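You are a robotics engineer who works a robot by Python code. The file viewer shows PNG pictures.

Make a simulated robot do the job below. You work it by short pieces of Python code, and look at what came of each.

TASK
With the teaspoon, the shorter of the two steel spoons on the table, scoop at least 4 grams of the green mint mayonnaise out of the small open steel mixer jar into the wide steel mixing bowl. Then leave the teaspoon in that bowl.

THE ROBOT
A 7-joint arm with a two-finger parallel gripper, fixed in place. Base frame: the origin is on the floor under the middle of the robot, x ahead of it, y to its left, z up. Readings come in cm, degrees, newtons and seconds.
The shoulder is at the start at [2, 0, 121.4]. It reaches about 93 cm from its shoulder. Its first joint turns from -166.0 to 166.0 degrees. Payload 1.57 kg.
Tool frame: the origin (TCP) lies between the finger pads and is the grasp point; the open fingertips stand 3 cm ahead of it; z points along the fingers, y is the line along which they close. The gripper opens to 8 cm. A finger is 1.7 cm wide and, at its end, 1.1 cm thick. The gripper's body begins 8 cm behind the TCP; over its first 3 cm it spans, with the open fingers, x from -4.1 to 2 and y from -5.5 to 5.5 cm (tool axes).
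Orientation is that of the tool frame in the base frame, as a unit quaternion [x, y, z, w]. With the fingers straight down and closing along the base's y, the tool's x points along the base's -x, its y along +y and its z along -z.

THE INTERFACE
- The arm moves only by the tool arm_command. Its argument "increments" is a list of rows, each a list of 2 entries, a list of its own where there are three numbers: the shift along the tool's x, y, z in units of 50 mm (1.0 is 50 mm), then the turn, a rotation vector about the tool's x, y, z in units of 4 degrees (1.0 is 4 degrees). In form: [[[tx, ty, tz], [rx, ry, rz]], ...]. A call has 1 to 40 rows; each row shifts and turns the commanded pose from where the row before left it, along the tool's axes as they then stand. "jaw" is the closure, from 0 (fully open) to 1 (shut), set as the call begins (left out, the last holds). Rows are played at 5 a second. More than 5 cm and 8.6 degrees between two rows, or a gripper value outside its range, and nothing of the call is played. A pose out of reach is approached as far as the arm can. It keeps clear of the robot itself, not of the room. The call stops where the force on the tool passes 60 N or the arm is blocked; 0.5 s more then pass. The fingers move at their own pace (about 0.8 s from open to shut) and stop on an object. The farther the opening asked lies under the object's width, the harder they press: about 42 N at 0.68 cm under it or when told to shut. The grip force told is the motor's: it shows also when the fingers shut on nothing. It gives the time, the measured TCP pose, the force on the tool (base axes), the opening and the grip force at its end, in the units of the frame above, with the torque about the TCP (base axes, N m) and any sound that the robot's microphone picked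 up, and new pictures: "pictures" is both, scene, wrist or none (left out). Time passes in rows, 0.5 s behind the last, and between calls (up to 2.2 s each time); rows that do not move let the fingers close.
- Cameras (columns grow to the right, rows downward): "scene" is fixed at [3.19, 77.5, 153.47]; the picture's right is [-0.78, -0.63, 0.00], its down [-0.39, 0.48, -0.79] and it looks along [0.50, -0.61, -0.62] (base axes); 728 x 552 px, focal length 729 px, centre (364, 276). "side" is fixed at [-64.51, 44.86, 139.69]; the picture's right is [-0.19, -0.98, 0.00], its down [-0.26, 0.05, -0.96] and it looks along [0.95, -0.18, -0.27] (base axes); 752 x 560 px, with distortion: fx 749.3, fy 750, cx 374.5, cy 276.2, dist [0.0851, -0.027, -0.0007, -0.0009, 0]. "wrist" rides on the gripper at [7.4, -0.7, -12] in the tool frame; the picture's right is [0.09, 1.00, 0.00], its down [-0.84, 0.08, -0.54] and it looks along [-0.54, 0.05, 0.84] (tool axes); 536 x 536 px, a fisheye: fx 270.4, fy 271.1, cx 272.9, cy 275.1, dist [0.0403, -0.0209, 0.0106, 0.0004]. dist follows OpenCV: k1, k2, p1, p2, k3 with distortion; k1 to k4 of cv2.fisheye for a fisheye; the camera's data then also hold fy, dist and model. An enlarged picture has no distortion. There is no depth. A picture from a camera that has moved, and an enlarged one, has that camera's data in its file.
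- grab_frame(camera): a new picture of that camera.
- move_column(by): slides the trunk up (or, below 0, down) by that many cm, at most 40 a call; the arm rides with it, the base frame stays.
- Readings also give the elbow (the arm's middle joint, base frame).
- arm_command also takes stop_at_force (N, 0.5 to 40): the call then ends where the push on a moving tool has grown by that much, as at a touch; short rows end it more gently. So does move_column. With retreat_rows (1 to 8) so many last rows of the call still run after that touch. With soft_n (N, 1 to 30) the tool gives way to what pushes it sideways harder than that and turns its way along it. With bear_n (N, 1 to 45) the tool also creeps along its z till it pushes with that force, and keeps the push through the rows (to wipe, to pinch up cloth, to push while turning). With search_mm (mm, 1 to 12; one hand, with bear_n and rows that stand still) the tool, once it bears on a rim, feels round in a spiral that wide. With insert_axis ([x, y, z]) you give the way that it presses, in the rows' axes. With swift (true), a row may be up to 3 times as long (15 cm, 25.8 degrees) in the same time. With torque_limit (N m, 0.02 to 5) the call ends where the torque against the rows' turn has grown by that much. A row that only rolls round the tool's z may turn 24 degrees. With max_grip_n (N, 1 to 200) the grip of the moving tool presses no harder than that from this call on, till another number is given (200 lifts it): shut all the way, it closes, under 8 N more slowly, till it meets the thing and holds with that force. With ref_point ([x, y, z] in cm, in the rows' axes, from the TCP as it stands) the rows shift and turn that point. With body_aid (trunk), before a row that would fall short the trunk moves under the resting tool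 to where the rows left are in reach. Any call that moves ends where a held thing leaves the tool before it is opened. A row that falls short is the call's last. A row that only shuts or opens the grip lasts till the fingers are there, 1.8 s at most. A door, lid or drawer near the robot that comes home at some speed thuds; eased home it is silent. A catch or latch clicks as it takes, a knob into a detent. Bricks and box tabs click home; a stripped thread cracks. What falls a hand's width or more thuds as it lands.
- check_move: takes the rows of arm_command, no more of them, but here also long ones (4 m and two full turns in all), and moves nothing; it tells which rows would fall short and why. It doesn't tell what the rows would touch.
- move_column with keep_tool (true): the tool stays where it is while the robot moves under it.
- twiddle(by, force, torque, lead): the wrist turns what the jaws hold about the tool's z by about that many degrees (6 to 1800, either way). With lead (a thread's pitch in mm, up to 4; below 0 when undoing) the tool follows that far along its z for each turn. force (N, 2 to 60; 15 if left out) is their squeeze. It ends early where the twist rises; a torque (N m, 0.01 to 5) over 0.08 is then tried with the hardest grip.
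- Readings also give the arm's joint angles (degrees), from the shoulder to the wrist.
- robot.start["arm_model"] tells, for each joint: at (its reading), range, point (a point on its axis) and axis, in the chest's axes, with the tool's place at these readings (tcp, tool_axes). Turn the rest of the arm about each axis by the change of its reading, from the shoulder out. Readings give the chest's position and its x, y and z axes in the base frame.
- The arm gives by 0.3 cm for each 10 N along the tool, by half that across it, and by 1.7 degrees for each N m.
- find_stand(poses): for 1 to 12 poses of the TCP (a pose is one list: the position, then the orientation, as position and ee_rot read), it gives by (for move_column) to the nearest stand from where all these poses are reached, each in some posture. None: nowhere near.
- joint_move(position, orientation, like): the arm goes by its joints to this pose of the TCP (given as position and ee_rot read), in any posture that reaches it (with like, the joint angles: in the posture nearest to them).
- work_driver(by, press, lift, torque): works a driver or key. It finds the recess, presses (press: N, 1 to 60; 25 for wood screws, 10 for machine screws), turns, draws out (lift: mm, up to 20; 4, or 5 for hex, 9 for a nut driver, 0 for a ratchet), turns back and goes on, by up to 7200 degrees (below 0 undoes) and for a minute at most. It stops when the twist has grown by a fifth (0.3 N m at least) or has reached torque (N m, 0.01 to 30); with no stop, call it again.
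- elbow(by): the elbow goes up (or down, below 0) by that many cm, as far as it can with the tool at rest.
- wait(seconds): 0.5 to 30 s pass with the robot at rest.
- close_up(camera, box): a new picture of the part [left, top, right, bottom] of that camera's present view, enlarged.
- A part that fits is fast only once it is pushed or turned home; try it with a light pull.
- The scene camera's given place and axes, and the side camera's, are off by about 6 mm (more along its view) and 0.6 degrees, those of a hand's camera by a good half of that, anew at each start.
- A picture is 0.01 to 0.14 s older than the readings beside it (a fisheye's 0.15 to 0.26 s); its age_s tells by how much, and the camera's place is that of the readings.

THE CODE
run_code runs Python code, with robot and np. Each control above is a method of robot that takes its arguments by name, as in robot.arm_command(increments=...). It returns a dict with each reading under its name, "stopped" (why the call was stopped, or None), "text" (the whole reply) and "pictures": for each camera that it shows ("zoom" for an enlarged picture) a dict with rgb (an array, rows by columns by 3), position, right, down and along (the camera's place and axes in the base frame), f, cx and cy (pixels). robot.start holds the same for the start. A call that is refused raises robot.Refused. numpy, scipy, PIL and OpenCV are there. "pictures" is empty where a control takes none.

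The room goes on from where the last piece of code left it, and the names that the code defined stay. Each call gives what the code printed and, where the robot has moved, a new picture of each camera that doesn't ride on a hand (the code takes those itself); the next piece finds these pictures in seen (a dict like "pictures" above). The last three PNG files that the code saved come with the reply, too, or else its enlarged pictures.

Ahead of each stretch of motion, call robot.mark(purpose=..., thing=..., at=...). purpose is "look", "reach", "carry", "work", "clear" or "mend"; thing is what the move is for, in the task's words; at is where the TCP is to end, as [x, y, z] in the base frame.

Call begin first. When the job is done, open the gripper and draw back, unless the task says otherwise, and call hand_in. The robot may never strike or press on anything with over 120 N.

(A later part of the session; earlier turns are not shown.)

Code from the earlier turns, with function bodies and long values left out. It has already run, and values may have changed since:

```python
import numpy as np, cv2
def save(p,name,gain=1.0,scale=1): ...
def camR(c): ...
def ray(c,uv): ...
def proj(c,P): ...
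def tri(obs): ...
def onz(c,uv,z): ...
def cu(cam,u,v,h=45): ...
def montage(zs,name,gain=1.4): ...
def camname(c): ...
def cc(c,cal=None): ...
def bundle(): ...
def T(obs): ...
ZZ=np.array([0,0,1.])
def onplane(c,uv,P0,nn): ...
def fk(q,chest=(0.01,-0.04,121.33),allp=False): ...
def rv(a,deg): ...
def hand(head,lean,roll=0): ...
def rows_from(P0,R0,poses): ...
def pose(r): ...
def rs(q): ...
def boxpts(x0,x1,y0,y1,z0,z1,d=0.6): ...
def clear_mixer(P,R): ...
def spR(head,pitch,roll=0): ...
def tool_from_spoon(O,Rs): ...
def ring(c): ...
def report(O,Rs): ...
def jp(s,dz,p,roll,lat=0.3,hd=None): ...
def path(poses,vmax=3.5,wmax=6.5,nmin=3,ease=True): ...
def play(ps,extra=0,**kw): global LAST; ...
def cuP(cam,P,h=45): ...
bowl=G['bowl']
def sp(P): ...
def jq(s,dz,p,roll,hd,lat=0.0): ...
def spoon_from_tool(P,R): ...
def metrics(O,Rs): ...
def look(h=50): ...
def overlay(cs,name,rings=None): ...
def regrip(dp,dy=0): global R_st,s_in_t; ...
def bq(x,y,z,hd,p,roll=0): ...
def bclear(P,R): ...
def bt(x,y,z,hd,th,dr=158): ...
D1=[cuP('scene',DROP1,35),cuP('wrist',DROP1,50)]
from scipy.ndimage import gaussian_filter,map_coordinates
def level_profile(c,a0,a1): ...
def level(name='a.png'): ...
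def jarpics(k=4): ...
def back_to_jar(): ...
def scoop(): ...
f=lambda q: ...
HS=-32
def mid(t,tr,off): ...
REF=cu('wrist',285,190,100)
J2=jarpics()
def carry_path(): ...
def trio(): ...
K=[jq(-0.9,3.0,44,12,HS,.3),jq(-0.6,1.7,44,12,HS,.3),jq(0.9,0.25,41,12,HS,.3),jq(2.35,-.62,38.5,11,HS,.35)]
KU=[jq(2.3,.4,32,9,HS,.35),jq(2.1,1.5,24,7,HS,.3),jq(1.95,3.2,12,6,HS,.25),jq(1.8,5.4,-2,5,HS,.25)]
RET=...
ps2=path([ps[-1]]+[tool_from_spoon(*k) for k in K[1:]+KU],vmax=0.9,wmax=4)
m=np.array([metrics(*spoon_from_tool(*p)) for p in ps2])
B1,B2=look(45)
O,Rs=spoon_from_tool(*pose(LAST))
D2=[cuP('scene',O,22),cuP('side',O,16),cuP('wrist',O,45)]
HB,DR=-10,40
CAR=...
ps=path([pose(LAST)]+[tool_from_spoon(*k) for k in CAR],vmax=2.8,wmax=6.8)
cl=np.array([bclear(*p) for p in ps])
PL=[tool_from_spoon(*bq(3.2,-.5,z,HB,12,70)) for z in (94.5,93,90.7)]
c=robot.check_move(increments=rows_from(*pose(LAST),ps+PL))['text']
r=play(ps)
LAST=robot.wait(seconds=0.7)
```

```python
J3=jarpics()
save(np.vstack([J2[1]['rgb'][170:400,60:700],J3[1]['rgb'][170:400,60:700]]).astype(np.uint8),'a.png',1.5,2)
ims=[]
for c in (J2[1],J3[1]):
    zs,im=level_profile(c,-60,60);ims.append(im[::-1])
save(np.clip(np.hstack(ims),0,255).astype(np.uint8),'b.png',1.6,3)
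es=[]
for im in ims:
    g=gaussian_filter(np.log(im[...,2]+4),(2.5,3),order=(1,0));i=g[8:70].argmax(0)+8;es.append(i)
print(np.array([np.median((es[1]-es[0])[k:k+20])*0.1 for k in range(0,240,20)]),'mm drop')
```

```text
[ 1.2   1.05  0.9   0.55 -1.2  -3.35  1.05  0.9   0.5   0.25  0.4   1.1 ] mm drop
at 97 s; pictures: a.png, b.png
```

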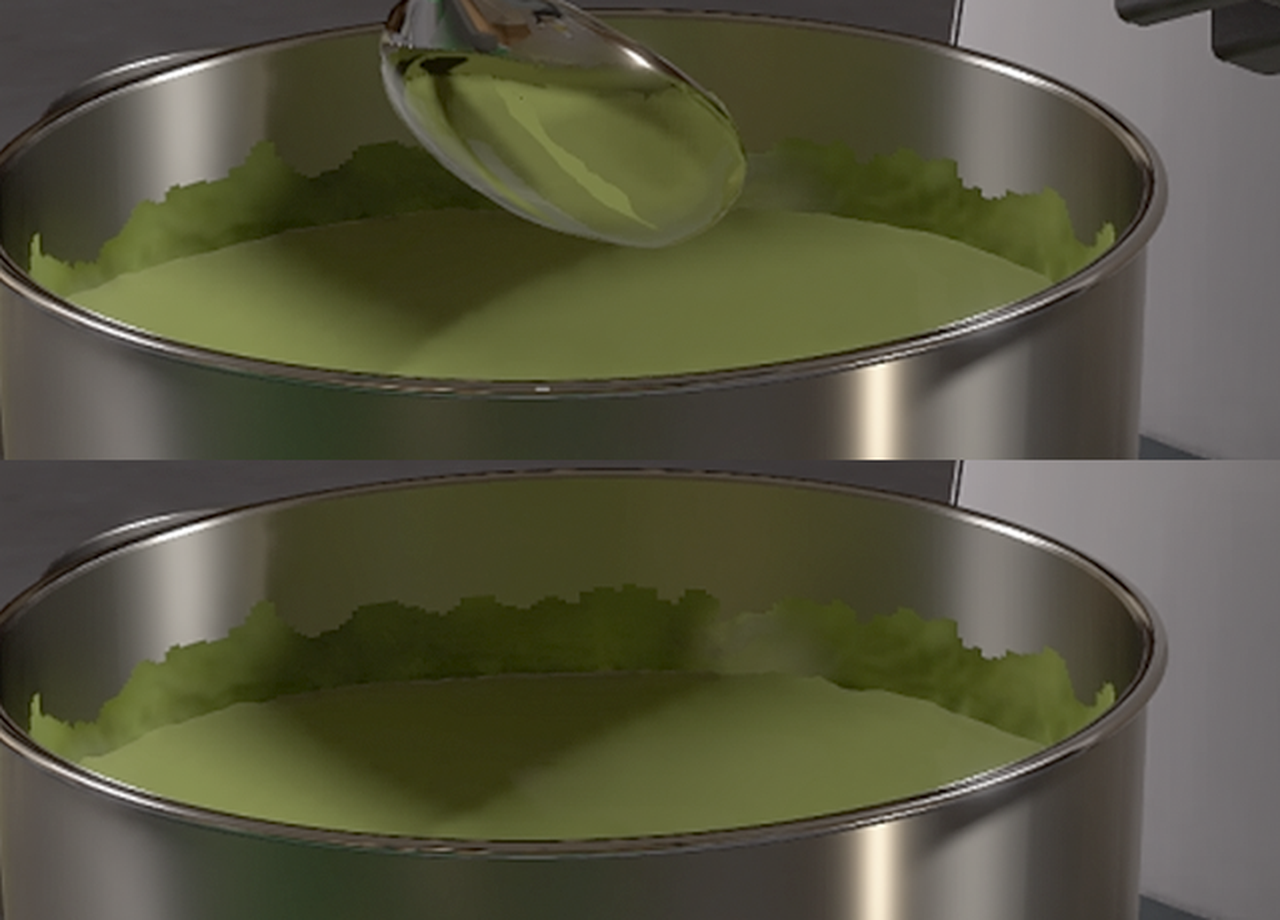

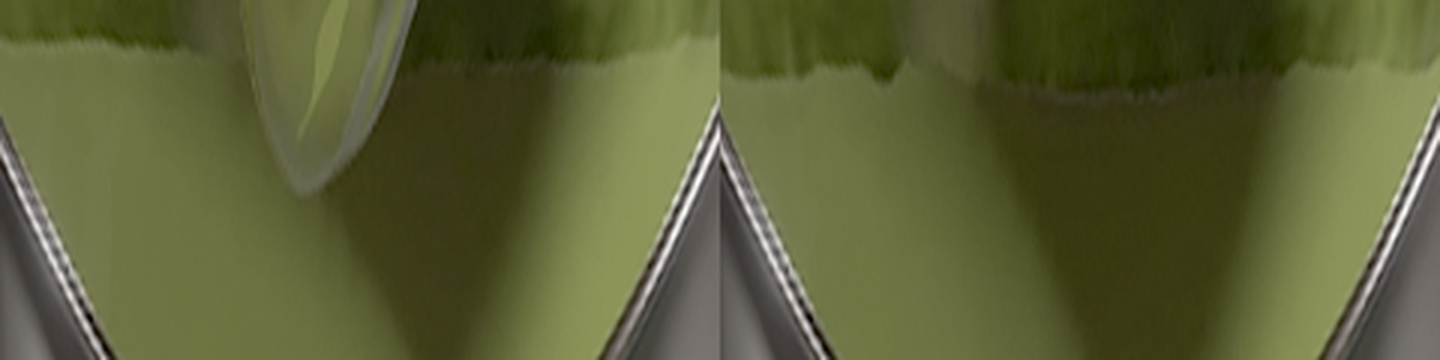

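```python
Pa=tool_from_spoon(*bq(3.2,-.5,94.2,HB,11,70));Pb=tool_from_spoon(*bq(3.2,-.5,90.7,HB,11,70))
ps=path([pose(LAST),Pa],vmax=1.5,wmax=5)
print(np.array([bclear(*p) for p in ps]).min(0))
ps+=[(Pa[0]+(Pb[0]-Pa[0])*k/14,Pa[1]) for k in range(1,15)]
robot.mark(purpose='carry',thing='teaspoon',at=[float(x) for x in (Pa[0]-1.5*ZZ)])
r=play(ps,stop_at_force=2.0);print(r['stopped'])
O,Rs=spoon_from_tool(*pose(LAST));print(O,bclear(*pose(LAST)))
B1=[cuP('scene',O-4*Rs[:,0],60),cuP('side',O-4*Rs[:,0]+2*ZZ,45)];montage(B1,'a.png',1.5);montage([REF,cu('wrist',285,190,100)],'b.png')
```

```text
[ 1.99 14.03 22.48 92.78]
t: 102.1
position: [39.14, 47.82, 95.06]
ee_rot: [0.974, -0.114, 0.099, -0.166]
force: [0.8, 0.1, 0.6]
wrist_torque: [-0.02, -0.03, 0.01]
gripper_width: 0.2
grip_force: 24.9
joint angles: [-21.3, 60.9, 45.1, 95.2, 99.3, -33.6, 123.6]
elbow: [31.54, 14.43, 136.8]
joints allow a turn about the tool's z of: [50.0, -290.0]
trunk travel left (down, up): [-39.3, 8.7]
chest position: [0.05, -0.03, 121.36]
chest axes: [[1.0, 0.0, 0.0001], [0.0, 1.0, 0.0], [-0.0001, 0.0, 1.0]]
stopped in row 20: the force on the tool changed by as much as was asked; the commanded pose now lies on the row's line, as far along as the tool got
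err [-0.03 -0.11  1.6 ] [0.32 0.25 0.06]
stopped in row 20: the force on the tool changed by as much as was asked; the commanded pose now lies on the row's line, as far along as the tool got
[46.24 46.62 92.26] (np.float64(3.725274430246524), np.float64(15.877978195235844), np.float64(29.121188119482724), np.float64(90.84367204602468))
a.png offsets [   0  728 1480]
b.png offsets [   0  536 1072]
at 103 s; pictures: scene, side, a.png, b.png
```

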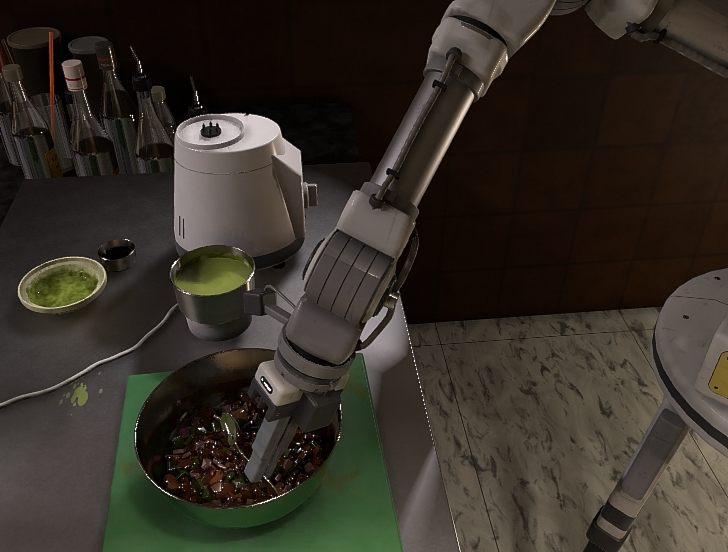

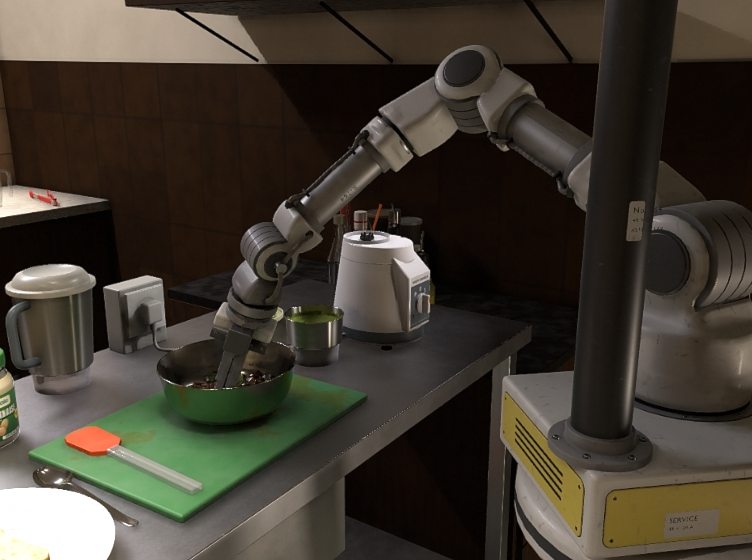

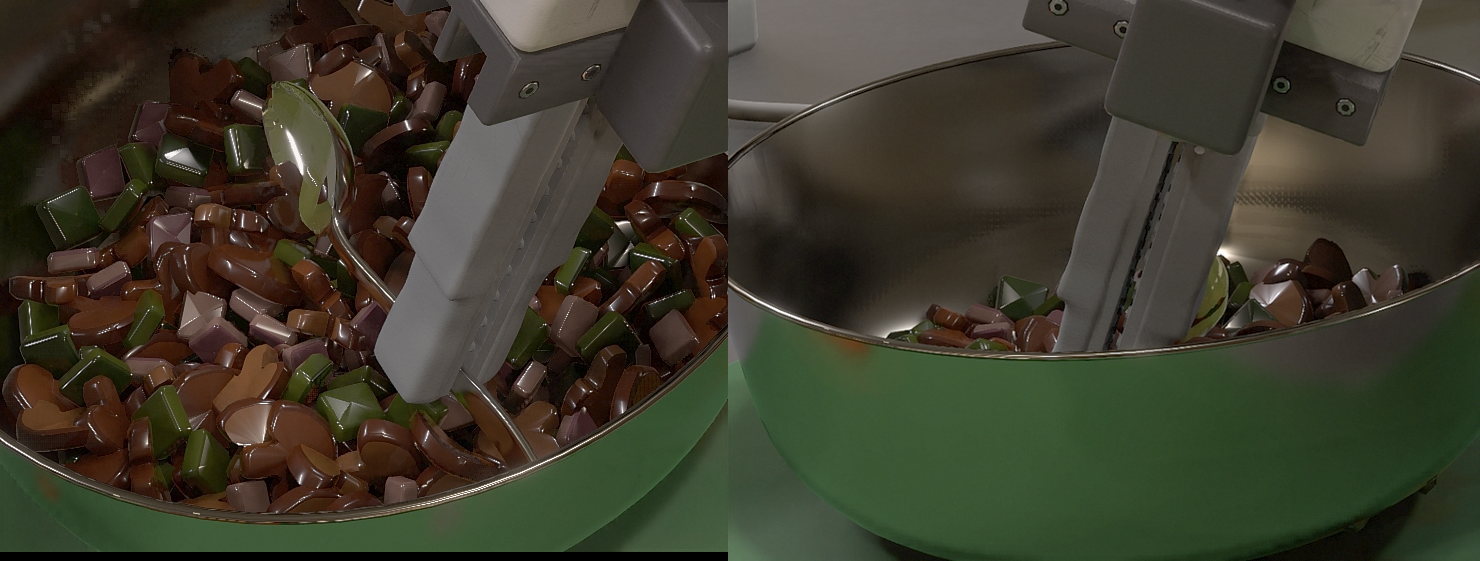

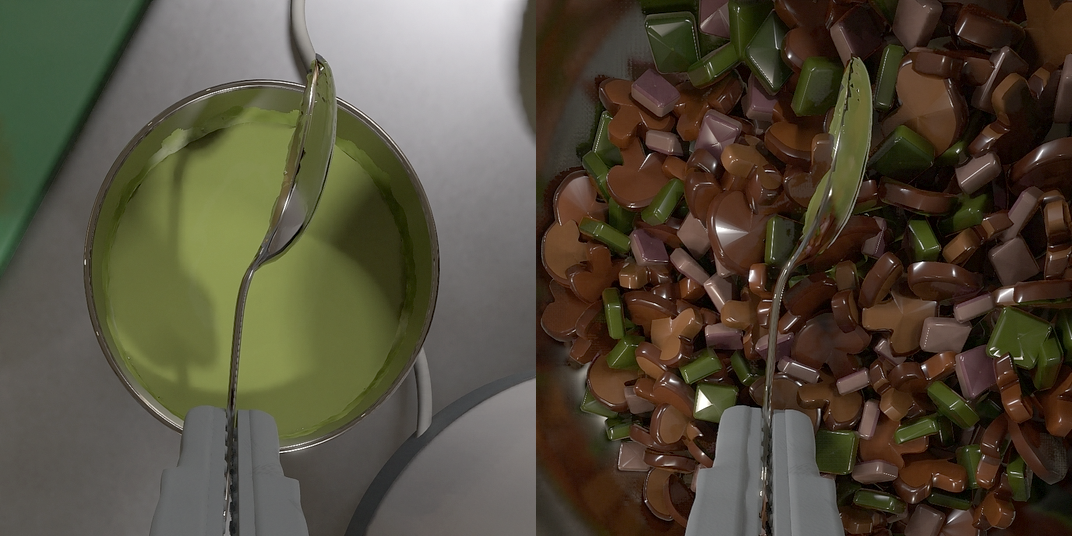

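```python
P,R=pose(LAST);up=(ZZ-R[:,2]);up/=np.linalg.norm(up)
Pend=P+8*up+np.array([-3,-8,11.])
robot.mark(purpose='clear',thing='teaspoon',at=[float(x) for x in Pend])
ps=[(P,R),(P+0.05*up,R),(P+0.25*up,R)]+path([(P+0.25*up,R),(P+8*up,R)],vmax=1.8)
print(robot.check_move(increments=rows_from(P,R,ps+[(Pend,R)]))['text'])
r=play(ps,jaw=0.78)
save(cu('wrist',285,220,130),'c.png',1.5)
assert r['gripper_width']>1.4
r=play(path([pose(LAST),(Pend,R)],vmax=3.2),jaw=0.0)
a=robot.close_up(camera='scene',box=[120,335,360,535])['pictures']['zoom'];b=robot.close_up(camera='side',box=[140,290,370,440])['pictures']['zoom']
montage([a,b],'a.png',1.5);save(cuP('wrist',np.array([bowl[0],bowl[1],93]),120),'b.png',1.5,1.5)
```

```text
every row is in reach
t: 105.1
position: [38.23, 46.63, 102.81]
ee_rot: [0.974, -0.114, 0.099, -0.166]
force: [0.3, 0.2, 0.4]
wrist_torque: [-0.01, 0.01, -0.03]
gripper_width: 1.78
grip_force: 0.0
joint angles: [-16.1, 52.4, 52.1, 99.3, 108.3, -38.3, 117.4]
elbow: [29.93, 11.11, 141.4]
joints allow a turn about the tool's z of: [90.0, -290.0]
trunk travel left (down, up): [-39.3, 8.7]
chest position: [0.06, -0.03, 121.36]
chest axes: [[1.0, 0.0, 0.0], [0.0, 1.0, 0.0], [0.0, 0.0, 1.0]]
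err [ 0.03  0.04 -0.1 ] [0. 0. 0.]
t: 106.9
position: [35.05, 38.52, 113.83]
ee_rot: [0.974, -0.114, 0.1, -0.167]
force: [0.2, -0.2, 0.5]
wrist_torque: [-0.02, 0.03, 0.0]
gripper_width: 7.99
grip_force: 0.0
joint angles: [4.3, 35.9, 69.3, 113.3, 122.8, -41.2, 108.5]
elbow: [24.07, 1.48, 149.9]
joints allow a turn about the tool's z of: [90.0, -290.0]
trunk travel left (down, up): [-39.3, 8.7]
chest position: [0.06, -0.03, 121.31]
chest axes: [[1.0, 0.0, 0.0], [0.0, 1.0, 0.0], [0.0, 0.0, 1.0]]
err [-0.15 -0.07 -0.08] [ 0.1  -0.12 -0.01]
a.png offsets [   0  728 1480]
at 107 s; pictures: scene, side, c.png, a.png, b.png
```

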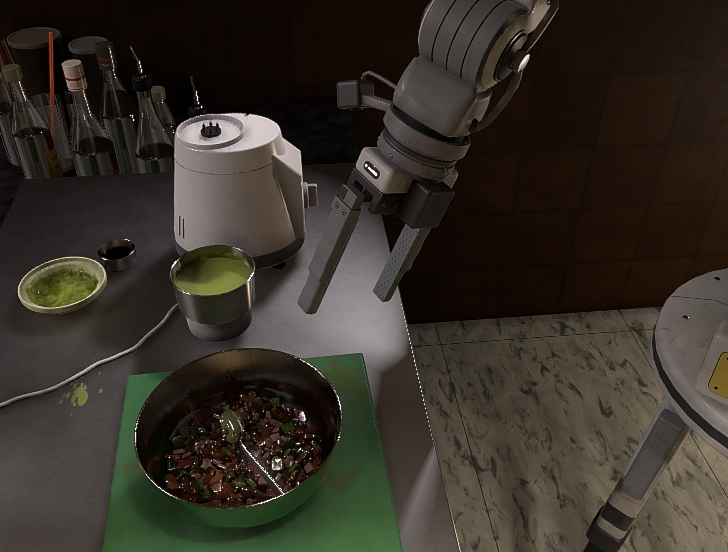

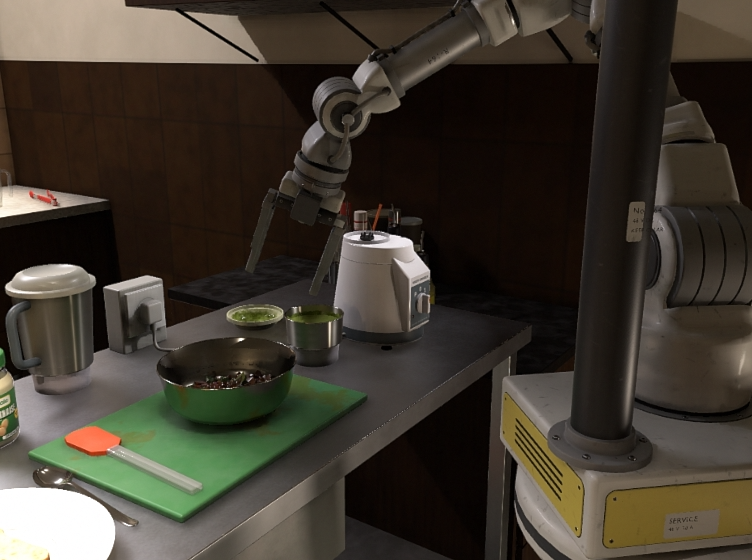

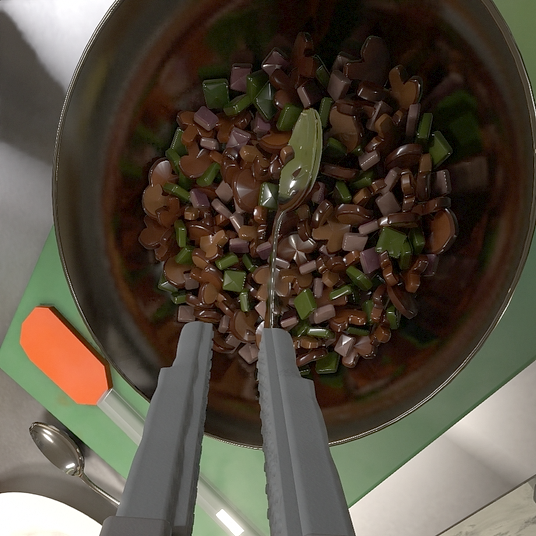

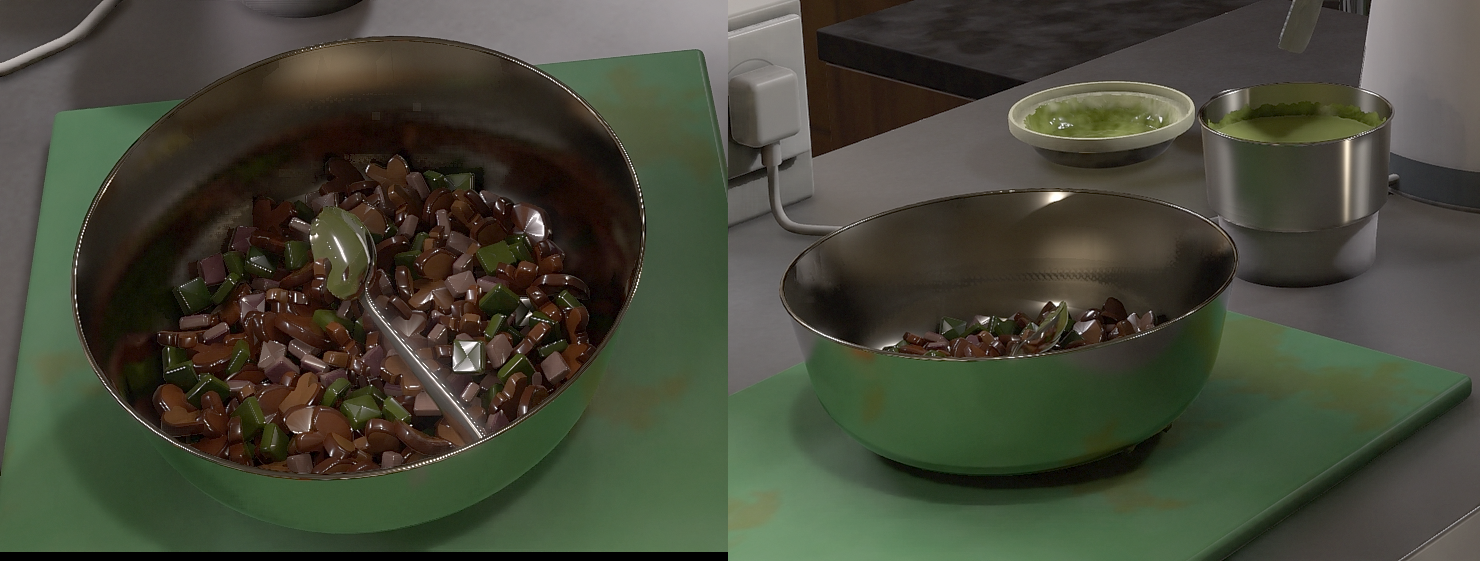

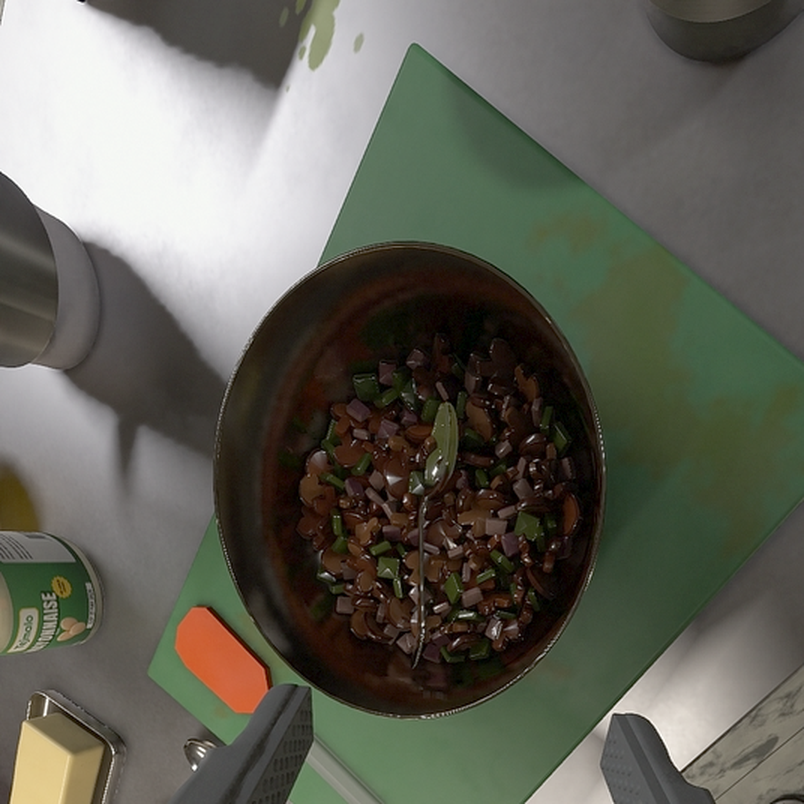

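Request:
hand_in()

```text
Handed in.
```

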